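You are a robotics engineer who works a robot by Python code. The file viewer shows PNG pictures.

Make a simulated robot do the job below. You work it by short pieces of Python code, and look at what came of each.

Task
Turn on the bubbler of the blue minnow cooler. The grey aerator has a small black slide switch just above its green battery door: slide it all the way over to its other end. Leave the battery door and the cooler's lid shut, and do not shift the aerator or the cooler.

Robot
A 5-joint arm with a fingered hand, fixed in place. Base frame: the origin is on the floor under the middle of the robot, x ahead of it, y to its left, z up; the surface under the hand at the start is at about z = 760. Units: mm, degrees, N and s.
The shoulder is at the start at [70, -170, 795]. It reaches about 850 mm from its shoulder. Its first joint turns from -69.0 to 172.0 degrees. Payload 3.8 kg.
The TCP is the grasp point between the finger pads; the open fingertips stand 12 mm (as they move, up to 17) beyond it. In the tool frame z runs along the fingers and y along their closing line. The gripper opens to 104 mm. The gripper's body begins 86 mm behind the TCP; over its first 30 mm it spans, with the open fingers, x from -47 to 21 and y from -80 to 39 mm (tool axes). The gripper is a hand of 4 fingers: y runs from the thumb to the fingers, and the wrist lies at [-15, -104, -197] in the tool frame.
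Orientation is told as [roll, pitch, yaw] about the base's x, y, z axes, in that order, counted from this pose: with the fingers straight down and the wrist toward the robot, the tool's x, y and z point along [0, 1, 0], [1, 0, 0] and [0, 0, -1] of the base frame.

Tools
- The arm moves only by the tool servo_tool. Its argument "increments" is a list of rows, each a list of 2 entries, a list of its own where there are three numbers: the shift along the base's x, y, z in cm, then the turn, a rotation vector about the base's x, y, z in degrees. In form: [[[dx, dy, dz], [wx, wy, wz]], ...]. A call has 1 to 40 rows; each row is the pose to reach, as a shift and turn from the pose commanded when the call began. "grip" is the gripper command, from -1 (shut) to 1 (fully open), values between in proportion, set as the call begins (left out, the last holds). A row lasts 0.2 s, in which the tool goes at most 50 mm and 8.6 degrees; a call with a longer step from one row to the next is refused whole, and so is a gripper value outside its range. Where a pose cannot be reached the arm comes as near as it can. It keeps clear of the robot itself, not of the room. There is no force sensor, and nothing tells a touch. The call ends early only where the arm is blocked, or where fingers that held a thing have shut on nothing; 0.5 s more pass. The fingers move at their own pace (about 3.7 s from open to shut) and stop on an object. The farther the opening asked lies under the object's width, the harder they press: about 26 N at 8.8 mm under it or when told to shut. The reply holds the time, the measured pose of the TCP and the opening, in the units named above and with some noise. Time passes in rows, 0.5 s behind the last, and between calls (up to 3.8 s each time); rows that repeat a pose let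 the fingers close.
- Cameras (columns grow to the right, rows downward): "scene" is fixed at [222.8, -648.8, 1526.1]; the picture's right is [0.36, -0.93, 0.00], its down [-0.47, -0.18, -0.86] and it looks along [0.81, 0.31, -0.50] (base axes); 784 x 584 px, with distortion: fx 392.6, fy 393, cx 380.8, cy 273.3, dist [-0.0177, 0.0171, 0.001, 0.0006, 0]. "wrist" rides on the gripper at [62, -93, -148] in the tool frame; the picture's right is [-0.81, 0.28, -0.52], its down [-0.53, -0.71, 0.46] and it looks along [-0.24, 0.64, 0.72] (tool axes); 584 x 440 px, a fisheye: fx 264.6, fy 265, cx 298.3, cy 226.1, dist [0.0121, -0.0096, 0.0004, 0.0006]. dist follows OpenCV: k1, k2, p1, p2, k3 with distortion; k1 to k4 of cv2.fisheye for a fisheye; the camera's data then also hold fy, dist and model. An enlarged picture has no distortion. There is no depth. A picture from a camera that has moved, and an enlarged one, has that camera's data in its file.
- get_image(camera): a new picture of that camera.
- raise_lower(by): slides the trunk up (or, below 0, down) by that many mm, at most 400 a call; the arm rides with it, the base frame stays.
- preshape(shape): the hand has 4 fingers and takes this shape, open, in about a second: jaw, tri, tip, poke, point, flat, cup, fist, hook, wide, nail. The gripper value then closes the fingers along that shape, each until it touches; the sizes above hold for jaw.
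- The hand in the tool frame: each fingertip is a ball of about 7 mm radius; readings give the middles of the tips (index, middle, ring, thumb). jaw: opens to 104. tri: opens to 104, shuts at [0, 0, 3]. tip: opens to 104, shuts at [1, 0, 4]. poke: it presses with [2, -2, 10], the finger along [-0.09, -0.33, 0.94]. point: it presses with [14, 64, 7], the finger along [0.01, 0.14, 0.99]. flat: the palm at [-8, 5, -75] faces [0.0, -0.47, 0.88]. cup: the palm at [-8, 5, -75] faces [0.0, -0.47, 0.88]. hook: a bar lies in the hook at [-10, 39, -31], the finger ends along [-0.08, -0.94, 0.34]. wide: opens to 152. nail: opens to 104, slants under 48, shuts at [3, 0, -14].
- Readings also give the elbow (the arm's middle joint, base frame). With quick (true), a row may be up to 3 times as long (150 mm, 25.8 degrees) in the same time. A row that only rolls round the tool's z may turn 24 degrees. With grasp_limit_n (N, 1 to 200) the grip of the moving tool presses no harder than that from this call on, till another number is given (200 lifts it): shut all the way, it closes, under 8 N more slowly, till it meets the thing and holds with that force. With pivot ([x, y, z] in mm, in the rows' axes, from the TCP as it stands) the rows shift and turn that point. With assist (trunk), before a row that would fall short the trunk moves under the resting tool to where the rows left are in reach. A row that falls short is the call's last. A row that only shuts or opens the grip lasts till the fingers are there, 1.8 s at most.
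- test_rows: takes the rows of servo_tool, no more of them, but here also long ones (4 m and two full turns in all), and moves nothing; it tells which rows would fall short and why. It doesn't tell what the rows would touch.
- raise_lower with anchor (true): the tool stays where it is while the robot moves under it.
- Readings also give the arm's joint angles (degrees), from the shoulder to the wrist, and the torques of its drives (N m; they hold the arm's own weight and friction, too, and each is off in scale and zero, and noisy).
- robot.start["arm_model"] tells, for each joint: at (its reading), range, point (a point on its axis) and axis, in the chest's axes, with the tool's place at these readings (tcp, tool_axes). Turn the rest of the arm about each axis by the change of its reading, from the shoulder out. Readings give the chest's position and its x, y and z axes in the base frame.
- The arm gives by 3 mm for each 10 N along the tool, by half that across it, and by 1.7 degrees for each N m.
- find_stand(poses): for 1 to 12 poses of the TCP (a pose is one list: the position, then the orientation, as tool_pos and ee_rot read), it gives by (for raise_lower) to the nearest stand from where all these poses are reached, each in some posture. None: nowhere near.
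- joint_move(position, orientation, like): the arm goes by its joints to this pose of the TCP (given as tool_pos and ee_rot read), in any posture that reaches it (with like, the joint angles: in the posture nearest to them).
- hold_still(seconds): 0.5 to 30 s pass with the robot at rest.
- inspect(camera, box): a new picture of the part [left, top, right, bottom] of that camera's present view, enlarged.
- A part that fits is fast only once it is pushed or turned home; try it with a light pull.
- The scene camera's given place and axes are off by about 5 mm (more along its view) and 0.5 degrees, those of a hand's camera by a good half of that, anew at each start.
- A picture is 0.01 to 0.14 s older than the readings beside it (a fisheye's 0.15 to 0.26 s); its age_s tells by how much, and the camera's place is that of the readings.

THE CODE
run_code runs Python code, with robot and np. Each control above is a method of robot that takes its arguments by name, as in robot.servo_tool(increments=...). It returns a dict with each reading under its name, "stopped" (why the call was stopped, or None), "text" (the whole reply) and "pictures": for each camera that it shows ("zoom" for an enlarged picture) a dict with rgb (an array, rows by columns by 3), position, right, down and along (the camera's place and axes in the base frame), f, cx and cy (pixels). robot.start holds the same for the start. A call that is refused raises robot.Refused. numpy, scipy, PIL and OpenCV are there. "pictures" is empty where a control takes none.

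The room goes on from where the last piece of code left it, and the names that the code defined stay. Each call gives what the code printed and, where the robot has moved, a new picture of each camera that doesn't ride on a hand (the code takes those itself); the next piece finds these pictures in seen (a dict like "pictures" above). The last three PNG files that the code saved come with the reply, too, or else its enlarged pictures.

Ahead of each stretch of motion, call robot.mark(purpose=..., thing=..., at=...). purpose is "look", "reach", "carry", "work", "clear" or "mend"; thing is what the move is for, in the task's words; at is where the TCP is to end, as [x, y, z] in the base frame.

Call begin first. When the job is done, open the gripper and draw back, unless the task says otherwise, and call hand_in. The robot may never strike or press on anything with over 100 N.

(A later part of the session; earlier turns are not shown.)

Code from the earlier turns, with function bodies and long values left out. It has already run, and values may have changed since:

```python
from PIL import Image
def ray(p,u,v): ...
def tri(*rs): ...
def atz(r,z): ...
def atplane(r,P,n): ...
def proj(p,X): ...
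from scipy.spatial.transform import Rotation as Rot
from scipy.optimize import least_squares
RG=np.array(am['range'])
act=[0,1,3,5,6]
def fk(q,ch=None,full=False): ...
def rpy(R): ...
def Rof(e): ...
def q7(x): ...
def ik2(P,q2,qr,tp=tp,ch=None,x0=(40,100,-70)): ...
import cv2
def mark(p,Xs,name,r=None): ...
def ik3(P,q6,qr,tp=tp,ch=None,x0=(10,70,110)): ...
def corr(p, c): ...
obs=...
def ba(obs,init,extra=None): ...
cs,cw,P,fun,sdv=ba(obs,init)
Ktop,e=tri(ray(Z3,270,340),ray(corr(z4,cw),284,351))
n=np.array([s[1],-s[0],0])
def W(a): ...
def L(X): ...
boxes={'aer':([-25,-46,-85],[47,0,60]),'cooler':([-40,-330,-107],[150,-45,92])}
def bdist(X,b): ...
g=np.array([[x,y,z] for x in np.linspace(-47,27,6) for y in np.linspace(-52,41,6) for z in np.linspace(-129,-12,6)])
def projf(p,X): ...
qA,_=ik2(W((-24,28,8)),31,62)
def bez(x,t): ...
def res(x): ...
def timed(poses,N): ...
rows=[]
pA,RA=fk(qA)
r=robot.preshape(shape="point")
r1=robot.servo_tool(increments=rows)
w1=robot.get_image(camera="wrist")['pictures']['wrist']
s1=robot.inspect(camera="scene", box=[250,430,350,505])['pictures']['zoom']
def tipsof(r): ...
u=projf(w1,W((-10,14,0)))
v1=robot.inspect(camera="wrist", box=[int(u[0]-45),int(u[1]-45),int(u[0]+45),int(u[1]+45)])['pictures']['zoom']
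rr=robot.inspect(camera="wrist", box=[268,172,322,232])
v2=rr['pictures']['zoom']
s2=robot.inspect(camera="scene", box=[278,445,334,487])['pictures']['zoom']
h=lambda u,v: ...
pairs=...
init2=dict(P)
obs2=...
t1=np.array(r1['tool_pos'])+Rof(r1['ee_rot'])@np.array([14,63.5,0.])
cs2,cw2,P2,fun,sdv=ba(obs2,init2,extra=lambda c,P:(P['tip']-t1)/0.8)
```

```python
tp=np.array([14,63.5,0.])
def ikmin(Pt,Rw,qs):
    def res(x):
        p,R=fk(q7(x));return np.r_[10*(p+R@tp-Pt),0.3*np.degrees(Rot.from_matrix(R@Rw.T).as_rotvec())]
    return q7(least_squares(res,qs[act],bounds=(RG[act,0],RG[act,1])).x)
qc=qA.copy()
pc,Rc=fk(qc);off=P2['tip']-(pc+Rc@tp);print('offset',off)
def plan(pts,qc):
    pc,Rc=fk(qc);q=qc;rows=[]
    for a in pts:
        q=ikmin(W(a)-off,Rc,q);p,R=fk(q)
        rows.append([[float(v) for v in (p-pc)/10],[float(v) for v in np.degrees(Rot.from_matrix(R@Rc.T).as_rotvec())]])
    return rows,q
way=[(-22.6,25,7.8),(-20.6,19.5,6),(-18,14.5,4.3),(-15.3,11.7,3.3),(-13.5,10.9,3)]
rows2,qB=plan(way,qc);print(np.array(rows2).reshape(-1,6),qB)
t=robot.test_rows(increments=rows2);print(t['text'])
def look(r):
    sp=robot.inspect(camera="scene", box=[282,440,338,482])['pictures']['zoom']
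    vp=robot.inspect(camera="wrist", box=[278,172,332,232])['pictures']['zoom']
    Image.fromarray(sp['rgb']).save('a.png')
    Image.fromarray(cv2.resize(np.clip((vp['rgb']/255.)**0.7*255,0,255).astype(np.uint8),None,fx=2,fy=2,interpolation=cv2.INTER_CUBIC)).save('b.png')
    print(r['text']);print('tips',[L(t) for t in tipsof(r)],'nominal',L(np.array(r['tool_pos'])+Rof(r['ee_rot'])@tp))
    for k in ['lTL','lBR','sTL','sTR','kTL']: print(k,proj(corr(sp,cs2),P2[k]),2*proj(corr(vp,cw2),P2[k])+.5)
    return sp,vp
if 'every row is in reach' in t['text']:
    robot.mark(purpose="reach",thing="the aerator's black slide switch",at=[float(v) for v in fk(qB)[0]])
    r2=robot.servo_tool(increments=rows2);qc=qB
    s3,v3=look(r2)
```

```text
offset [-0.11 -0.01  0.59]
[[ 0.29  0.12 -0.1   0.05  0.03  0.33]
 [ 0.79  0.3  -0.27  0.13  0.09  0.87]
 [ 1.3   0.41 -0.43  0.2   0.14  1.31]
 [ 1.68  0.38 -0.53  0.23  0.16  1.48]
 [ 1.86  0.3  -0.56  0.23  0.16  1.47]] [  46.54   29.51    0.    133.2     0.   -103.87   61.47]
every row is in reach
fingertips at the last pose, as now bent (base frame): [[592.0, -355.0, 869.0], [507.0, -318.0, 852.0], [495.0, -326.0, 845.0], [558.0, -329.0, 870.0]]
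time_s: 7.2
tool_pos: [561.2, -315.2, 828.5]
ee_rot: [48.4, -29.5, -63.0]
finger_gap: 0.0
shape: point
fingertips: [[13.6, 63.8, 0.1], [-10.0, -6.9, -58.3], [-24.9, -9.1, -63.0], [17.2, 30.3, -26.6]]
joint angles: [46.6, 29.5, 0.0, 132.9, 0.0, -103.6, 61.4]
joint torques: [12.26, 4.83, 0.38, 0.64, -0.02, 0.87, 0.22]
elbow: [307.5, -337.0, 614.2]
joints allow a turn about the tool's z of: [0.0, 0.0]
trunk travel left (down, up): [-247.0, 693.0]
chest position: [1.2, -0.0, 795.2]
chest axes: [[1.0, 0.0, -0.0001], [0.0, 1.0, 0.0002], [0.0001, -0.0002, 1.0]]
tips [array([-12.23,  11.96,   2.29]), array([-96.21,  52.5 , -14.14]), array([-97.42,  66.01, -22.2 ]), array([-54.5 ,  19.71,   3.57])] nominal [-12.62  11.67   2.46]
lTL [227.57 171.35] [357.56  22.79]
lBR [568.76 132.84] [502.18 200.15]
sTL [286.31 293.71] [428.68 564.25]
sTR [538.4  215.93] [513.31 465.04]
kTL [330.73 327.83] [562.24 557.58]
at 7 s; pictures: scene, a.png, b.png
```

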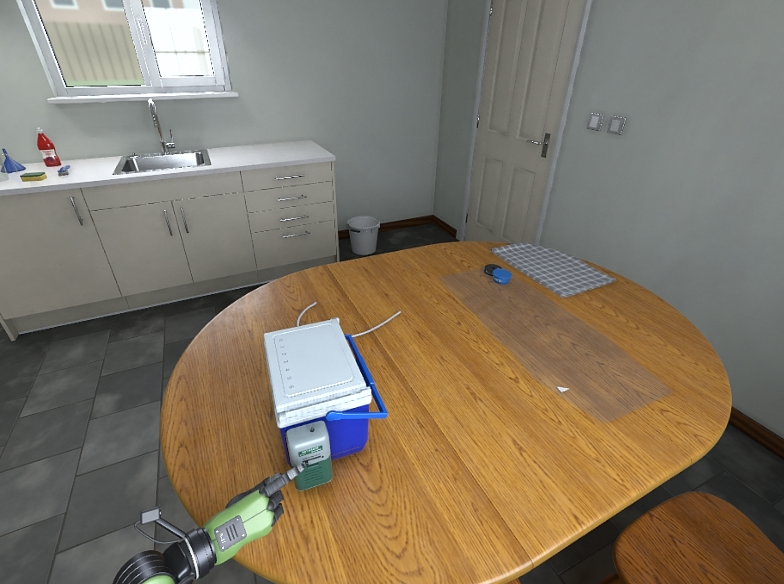

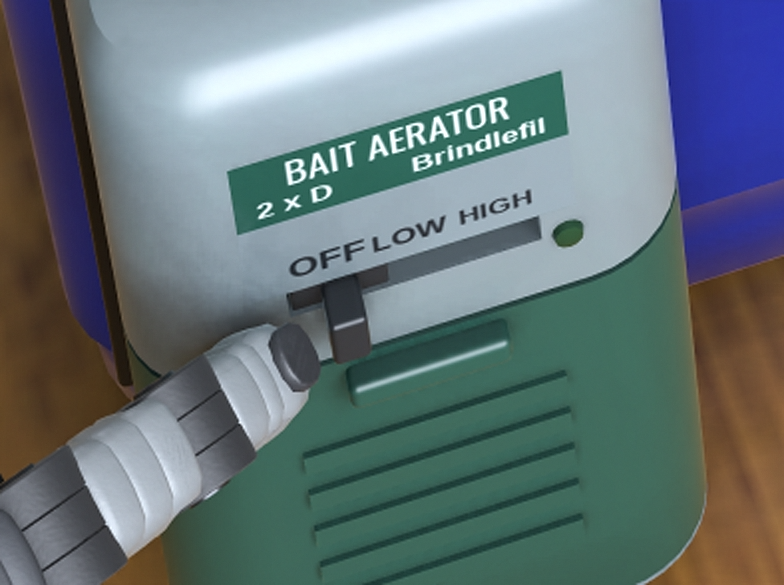

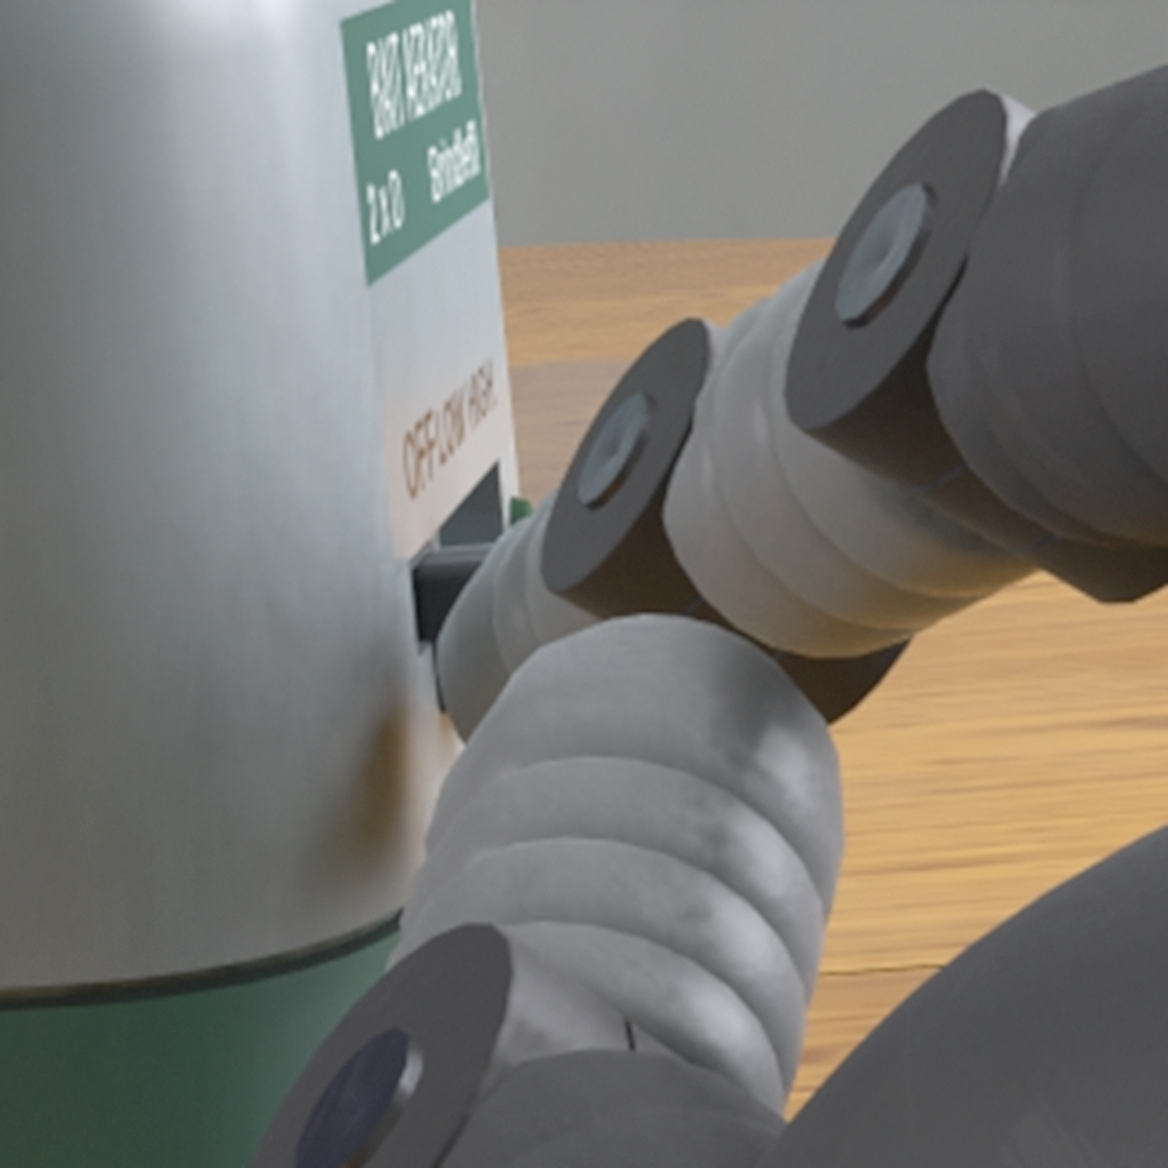

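```python
T=tri(ray(corr(s3,cs2),265,379),ray(corr(v3,cw2),*h(576+16,661)));print(L(T[0]),T[1])
pc,Rc=fk(qc);off=T[0]-(pc+Rc@tp);s0=L(T[0])[0]
ds=[1.2,3,5,7.4,9.8,12.2,14.6,17,19.2,21,22.3,23]
way=[(s0+d,10.7,3.0) for d in ds]
rows3,qC=plan(way,qc);print(np.array(rows3).reshape(-1,6)[[0,-1]],qC)
t=robot.test_rows(increments=rows3);print(t['text'])
if 'every row is in reach' in t['text'] and abs(s0+13)<1.5:
    robot.mark(purpose="work",thing="the aerator's black slide switch",at=[float(v) for v in fk(qC)[0]])
    r3=robot.servo_tool(increments=rows3);qc=qC
    s4,v4=look(r3)
```

```text
[-12.23  11.15   2.95] [np.float64(0.24627171925863137), np.float64(0.2462717192588711)]
[[ 0.11 -0.06  0.   -0.   -0.   -0.02]
 [ 1.63 -1.66 -0.02 -0.2  -0.15 -1.17]] [ 46.35  30.92   0.   129.05   0.   -99.75  62.33]
every row is in reach
fingertips at the last pose, as now bent (base frame): [[607.0, -372.0, 869.0], [523.0, -334.0, 852.0], [512.0, -342.0, 844.0], [574.0, -345.0, 870.0]]
time_s: 10.1
tool_pos: [577.1, -332.3, 830.1]
ee_rot: [48.5, -29.9, -64.3]
finger_gap: 0.0
shape: point
fingertips: [[13.9, 63.3, -0.5], [-10.0, -6.9, -58.3], [-24.9, -9.1, -63.0], [17.2, 30.3, -26.6]]
joint angles: [46.4, 31.0, 0.0, 129.0, 0.0, -99.5, 62.2]
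joint torques: [12.03, 5.34, 0.32, 1.01, -0.03, 0.8, 0.2]
elbow: [302.7, -343.7, 613.2]
joints allow a turn about the tool's z of: [0.0, 0.0]
trunk travel left (down, up): [-247.0, 693.0]
chest position: [1.2, -0.0, 795.2]
chest axes: [[1.0, 0.0, -0.0001], [0.0, 1.0, 0.0002], [0.0001, -0.0002, 1.0]]
tips [array([ 9.95, 12.23,  4.55]), array([-74.  ,  50.89, -12.76]), array([-75.44,  64.37, -20.83]), array([-31.7 ,  19.01,   5.23])] nominal [10.35 11.88  4.43]
lTL [227.57 171.35] [276.19  57.81]
lBR [568.76 132.84] [434.48 252.69]
sTL [286.31 293.71] [356.95 657.81]
sTR [538.4  215.93] [447.76 541.94]
kTL [330.73 327.83] [504.63 649.19]
at 10 s; pictures: scene, a.png, b.png
```

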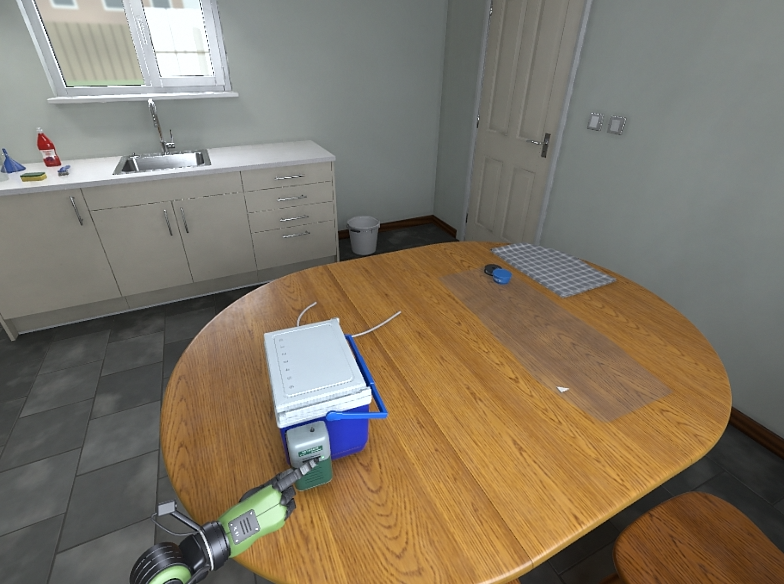

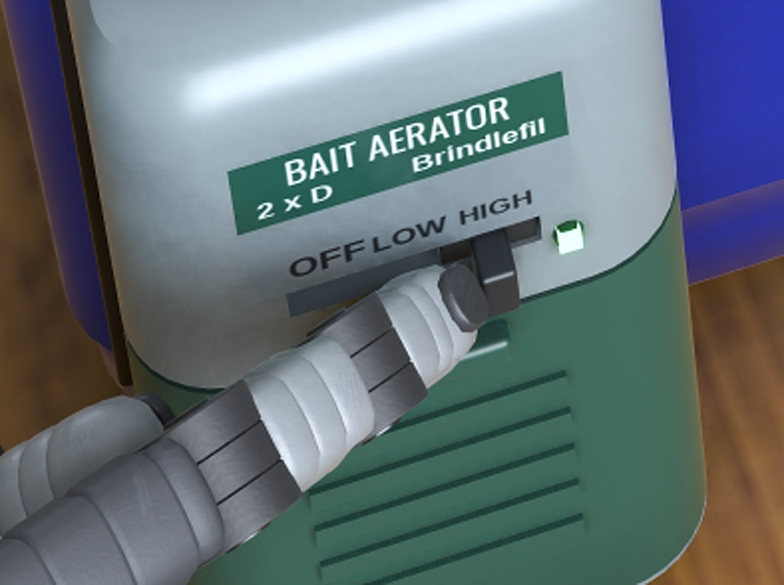

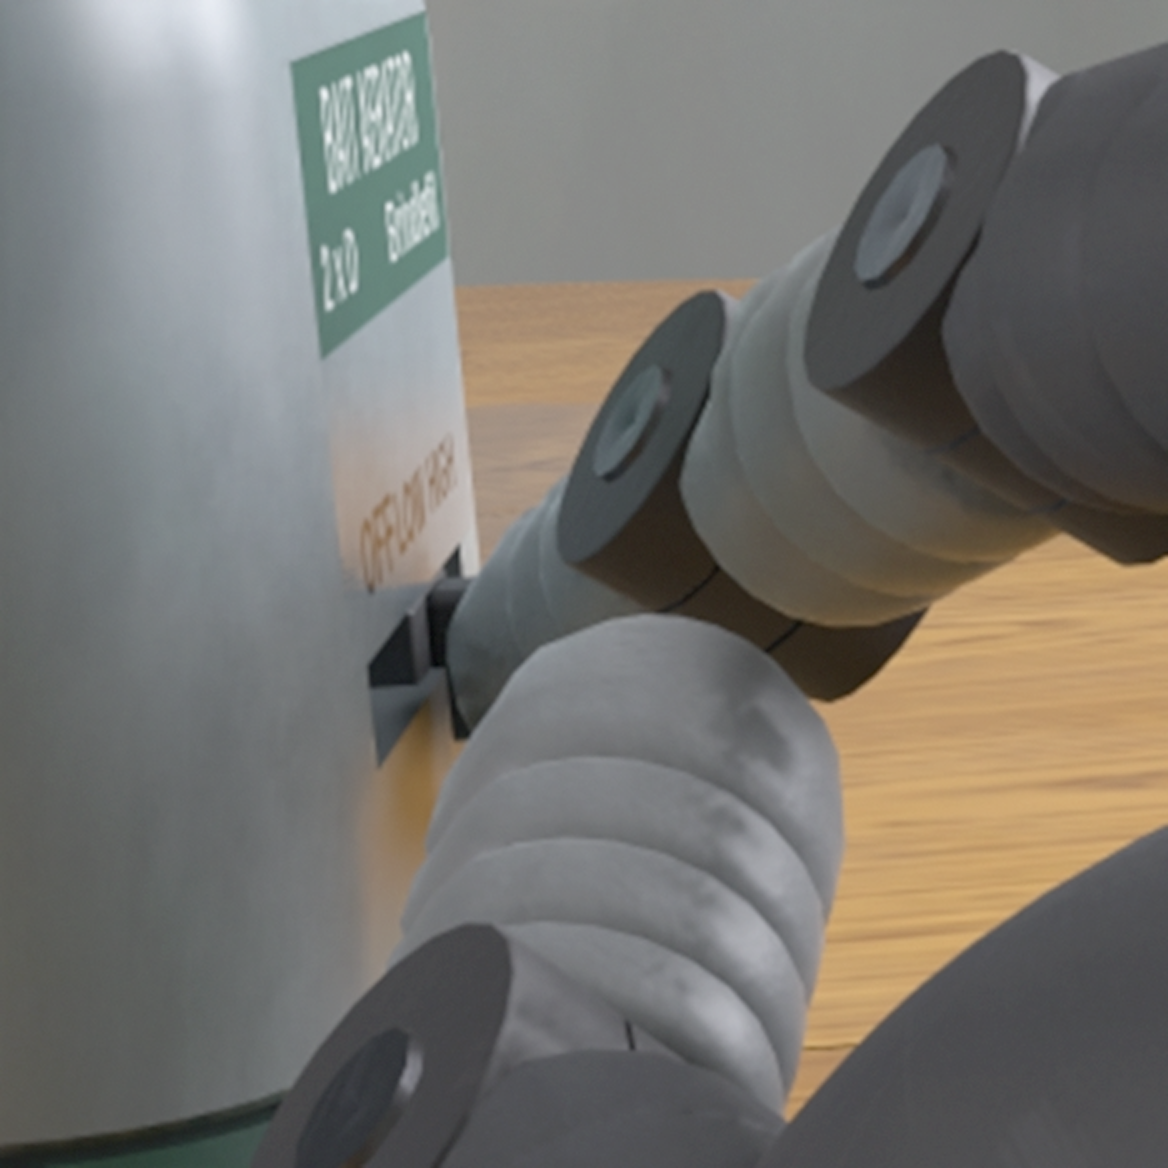

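```python
s5=robot.inspect(camera="scene", box=[282,440,338,482])['pictures']['zoom']
def crop(p,x0,y0):
    return cv2.resize(np.clip((p['rgb'][y0:y0+110,x0:x0+150]/255.)**0.55*255,0,255).astype(np.uint8),None,fx=5,fy=5,interpolation=cv2.INTER_CUBIC)
Image.fromarray(np.vstack([crop(s3,265,250),crop(s5,415,204)])).save('a.png')
Fp=W((0,9.1,0))
print(L(atplane(ray(corr(s3,cs2),331,328),Fp,n)),L(atplane(ray(corr(s5,cs2),481,281),Fp,n)))
```

```text
[-2.91  9.1   6.51] [16.98  9.1   6.49]
at 10 s; pictures: a.png
```

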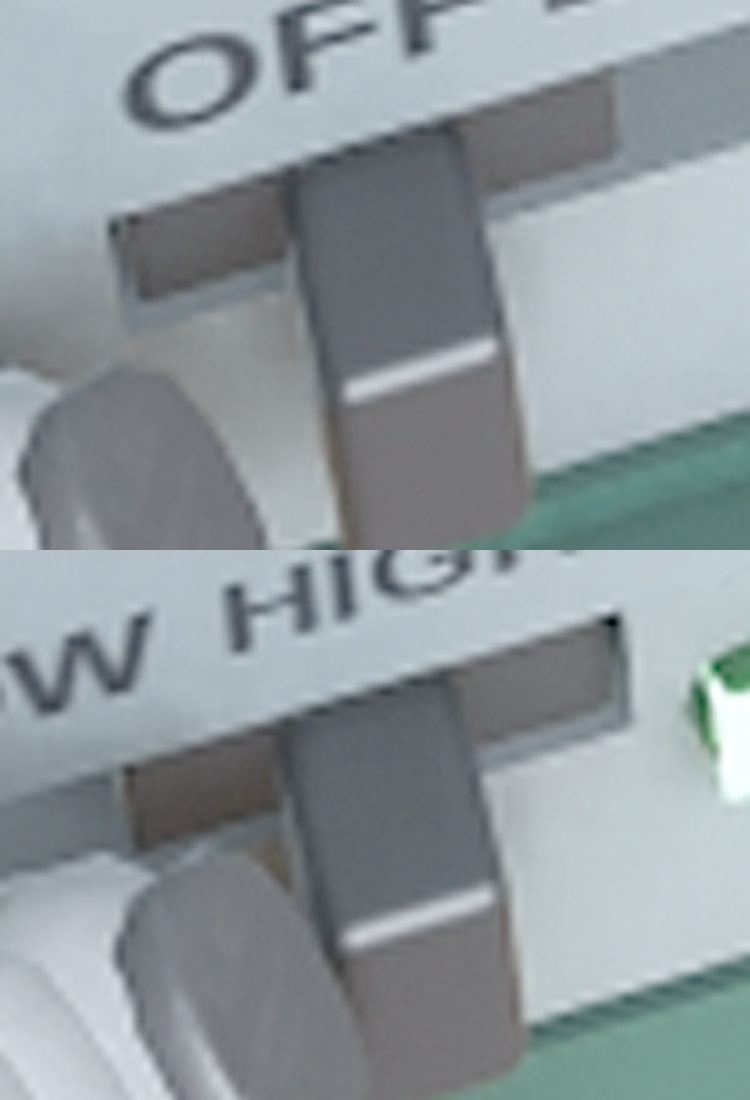

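```python
way=[(8.8,12.3,3.5),(6.5,18,7),(6,29,17),(11,43,38),(21,57,66),(34,70,95),(46,79,118),(53,83,131),(56,85,136)]
pc,Rc=fk(qc);rows4=[]
gj=np.array([[x,y,z] for x in np.linspace(-47,27,6) for y in np.linspace(-68,74,6) for z in np.linspace(-129,17,6)])
for a in way:
    f=(a[2]-3)/133
    q,c=ik2(W(a)-off,qc[1]+(35-qc[1])*min(1,f*1.7),qc[6]+(28-qc[6])*f,tp=tp,x0=(50,125,-105));p,R,pts=fk(q,None,True)
    rows4.append([[float(v) for v in (p-pc)/10],[float(v) for v in np.degrees(Rot.from_matrix(R@Rc.T).as_rotvec())]])
    print(q[act].round(0),round(c,2),p.round(0),[int(bdist(p+g@R.T,b).min()) for b in boxes.values()],L(p+R@[17.2,30.3,-26.6]).round(0),pts[3].round(0))
cl=[int(bdist(p+gj@R.T,b).min()) for b in boxes.values()];print('open hand clearance',cl)
st=np.linalg.norm(np.diff(np.array(rows4),axis=0),axis=2).max(0);print(st)
t=robot.test_rows(increments=rows4);print(t['text'])
if 'every row is in reach' in t['text'] and st[0]<5 and st[1]<8.6 and min(cl)>35:
    robot.mark(purpose="clear",thing="the aerator's black slide switch",at=[float(v) for v in p])
    r4=robot.servo_tool(increments=rows4,grip=1);print(r4['text'])
    if not r4['stopped']:
        r5=robot.preshape(shape="jaw");print(r5['text'])
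    Image.fromarray(robot.inspect(camera="scene", box=[260,400,360,500])['pictures']['zoom']['rgb']).save('a.png')
    w5=robot.get_image(camera="wrist")['pictures']['wrist'];Image.fromarray(w5['rgb']).save('w.png')
    u=projf(w5,W((10,3,0)))
    v5=robot.inspect(camera="wrist", box=[int(u[0]-40),int(u[1]-40),int(u[0]+40),int(u[1]+40)])['pictures']['zoom']
    mark(corr(v5,cw2),[W((17,9.1,6.5))],'b.png')
```

```text
[  47.   31.  129. -100.   62.] 0.0 [ 575. -330.  829.] [4, 42] [-34.  19.   4.] [ 303. -344.  616.]
[  48.   31.  130. -103.   61.] 0.0 [ 569. -332.  833.] [10, 48] [-37.  24.   8.] [ 306. -345.  622.]
[  51.   32.  130. -107.   59.] 0.0 [ 560. -339.  843.] [20, 58] [-37.  34.  18.] [ 313. -348.  634.]
[  55.   33.  128. -110.   53.] 0.0 [ 552. -353.  863.] [30, 70] [-33.  47.  39.] [ 322. -353.  655.]
[  60.   34.  126. -111.   46.] 0.0 [ 547. -373.  889.] [41, 82] [-23.  60.  65.] [ 328. -360.  679.]
[  65.   35.  121. -111.   39.] 0.0 [ 544. -394.  917.] [53, 94] [-10.  73.  94.] [ 336. -364.  707.]
[  71.   35.  116. -112.   33.] 0.0 [ 543. -410.  940.] [63, 104] [  2.  82. 117.] [ 344. -364.  733.]
[  74.   35.  113. -111.   29.] 0.0 [ 544. -419.  954.] [69, 109] [  9.  86. 130.] [ 346. -364.  746.]
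[  75.   35.  111. -111.   28.] 0.0 [ 544. -423.  959.] [72, 112] [ 12.  88. 136.] [ 347. -364.  752.]
open hand clearance [57, 100]
[3.52 5.59]
every row is in reach
fingertips at the last pose, as now bent (base frame): [[581.0, -455.0, 1003.0], [496.0, -413.0, 994.0], [483.0, -422.0, 991.0], [550.0, -425.0, 1002.0]]
time_s: 12.2
tool_pos: [544.9, -425.0, 958.2]
ee_rot: [23.6, -37.5, -55.0]
finger_gap: 96.0
shape: point
fingertips: [[13.8, 61.4, -0.6], [-10.0, -6.9, -58.3], [-24.9, -9.1, -63.0], [17.2, 30.3, -26.6]]
joint angles: [75.0, 35.0, 0.0, 111.0, 0.0, -111.1, 27.7]
joint torques: [12.42, 3.39, 0.37, 0.42, -0.04, 0.96, 0.35]
elbow: [344.6, -363.5, 751.5]
joints allow a turn about the tool's z of: [0.0, 0.0]
trunk travel left (down, up): [-247.0, 693.0]
chest position: [1.1, -0.0, 795.2]
chest axes: [[1.0, 0.0, 0.0], [0.0, 1.0, 0.0003], [0.0, -0.0003, 1.0]]
time_s: 13.1
tool_pos: [544.9, -425.0, 957.9]
ee_rot: [23.7, -37.5, -55.2]
finger_gap: 97.0
shape: jaw
fingertips: [[6.4, 58.4, 3.2], [-10.5, 55.1, 5.1], [-27.1, 52.1, 1.8], [1.4, -56.4, 3.6]]
joint angles: [74.9, 35.0, 0.0, 111.1, 0.0, -111.1, 27.8]
joint torques: [13.29, 2.79, 0.51, 0.35, 0.01, 0.93, 0.23]
elbow: [344.4, -362.5, 750.6]
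trunk travel left (down, up): [-247.0, 693.0]
chest position: [1.1, -0.0, 795.2]
chest axes: [[1.0, 0.0, 0.0], [0.0, 1.0, 0.0002], [0.0, -0.0002, 1.0]]
at 14 s; pictures: scene, a.png, w.png, b.png
```

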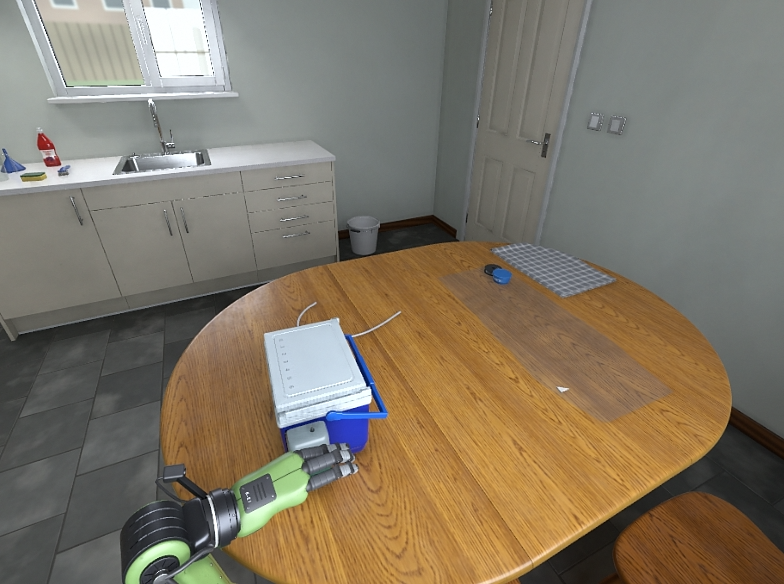

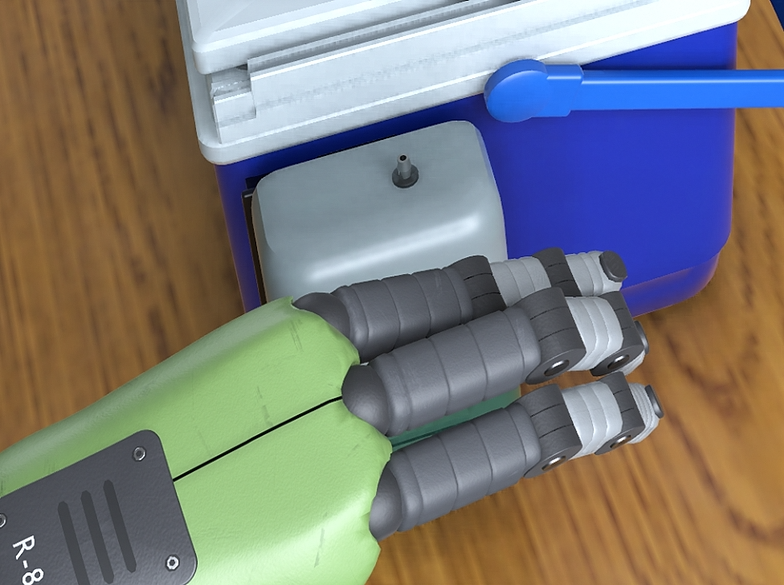

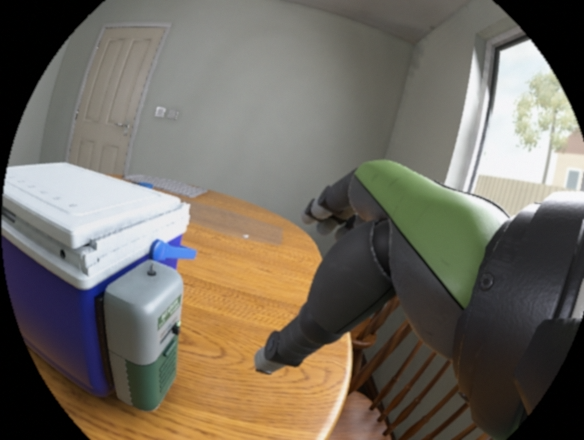

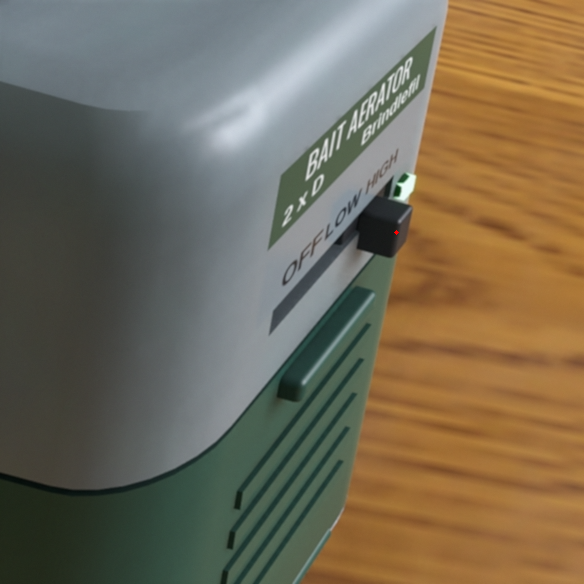

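```python
v6=robot.inspect(camera="wrist", box=[150,312,192,352])['pictures']['zoom']
Image.fromarray(cv2.resize(np.clip((v6['rgb']/255.)**0.55*255,0,255).astype(np.uint8),None,fx=2,fy=2,interpolation=cv2.INTER_CUBIC)).save('b.png')
V=corr(v6,cw2)
for nm,X in [('slot TL',P2['sTL']),('slot TR',P2['sTR']),('label BL',P2['lBL']),('knob at HIGH',W((17,9.1,6.5))),('knob at LOW',W((7,9.1,6.5)))]: print(nm,2*proj(V,X))
```

```text
slot TL [317.75 843.8 ]
slot TR [760.97 340.87]
label BL [293.25 628.62]
knob at HIGH [784.57 511.56]
knob at LOW [663.65 659.31]
at 16 s; pictures: b.png
```

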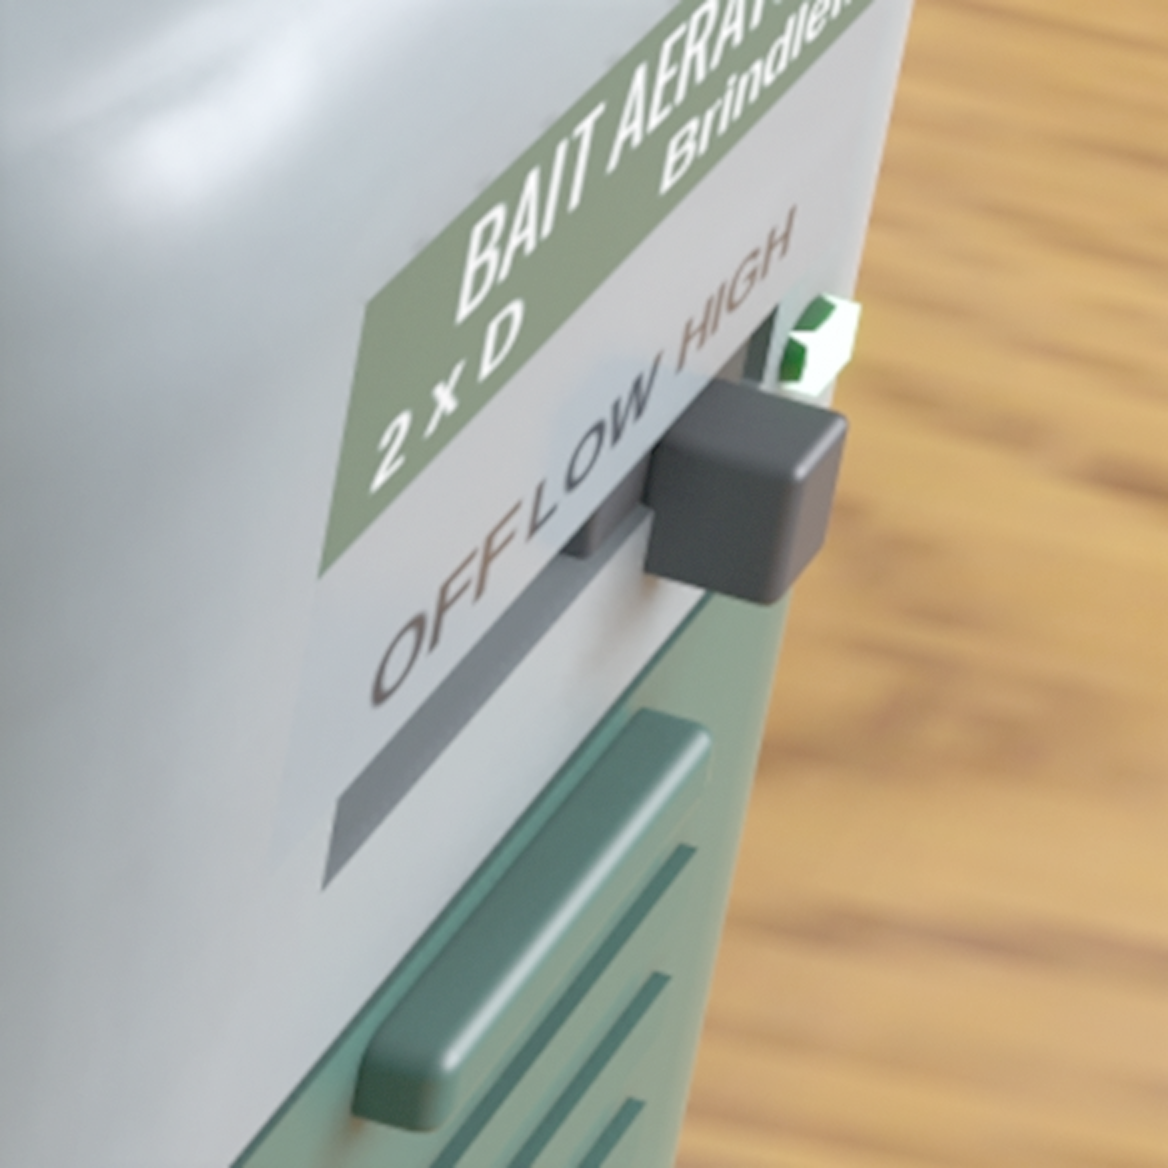

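Request:
hand_in()

```text
Handed in.
```

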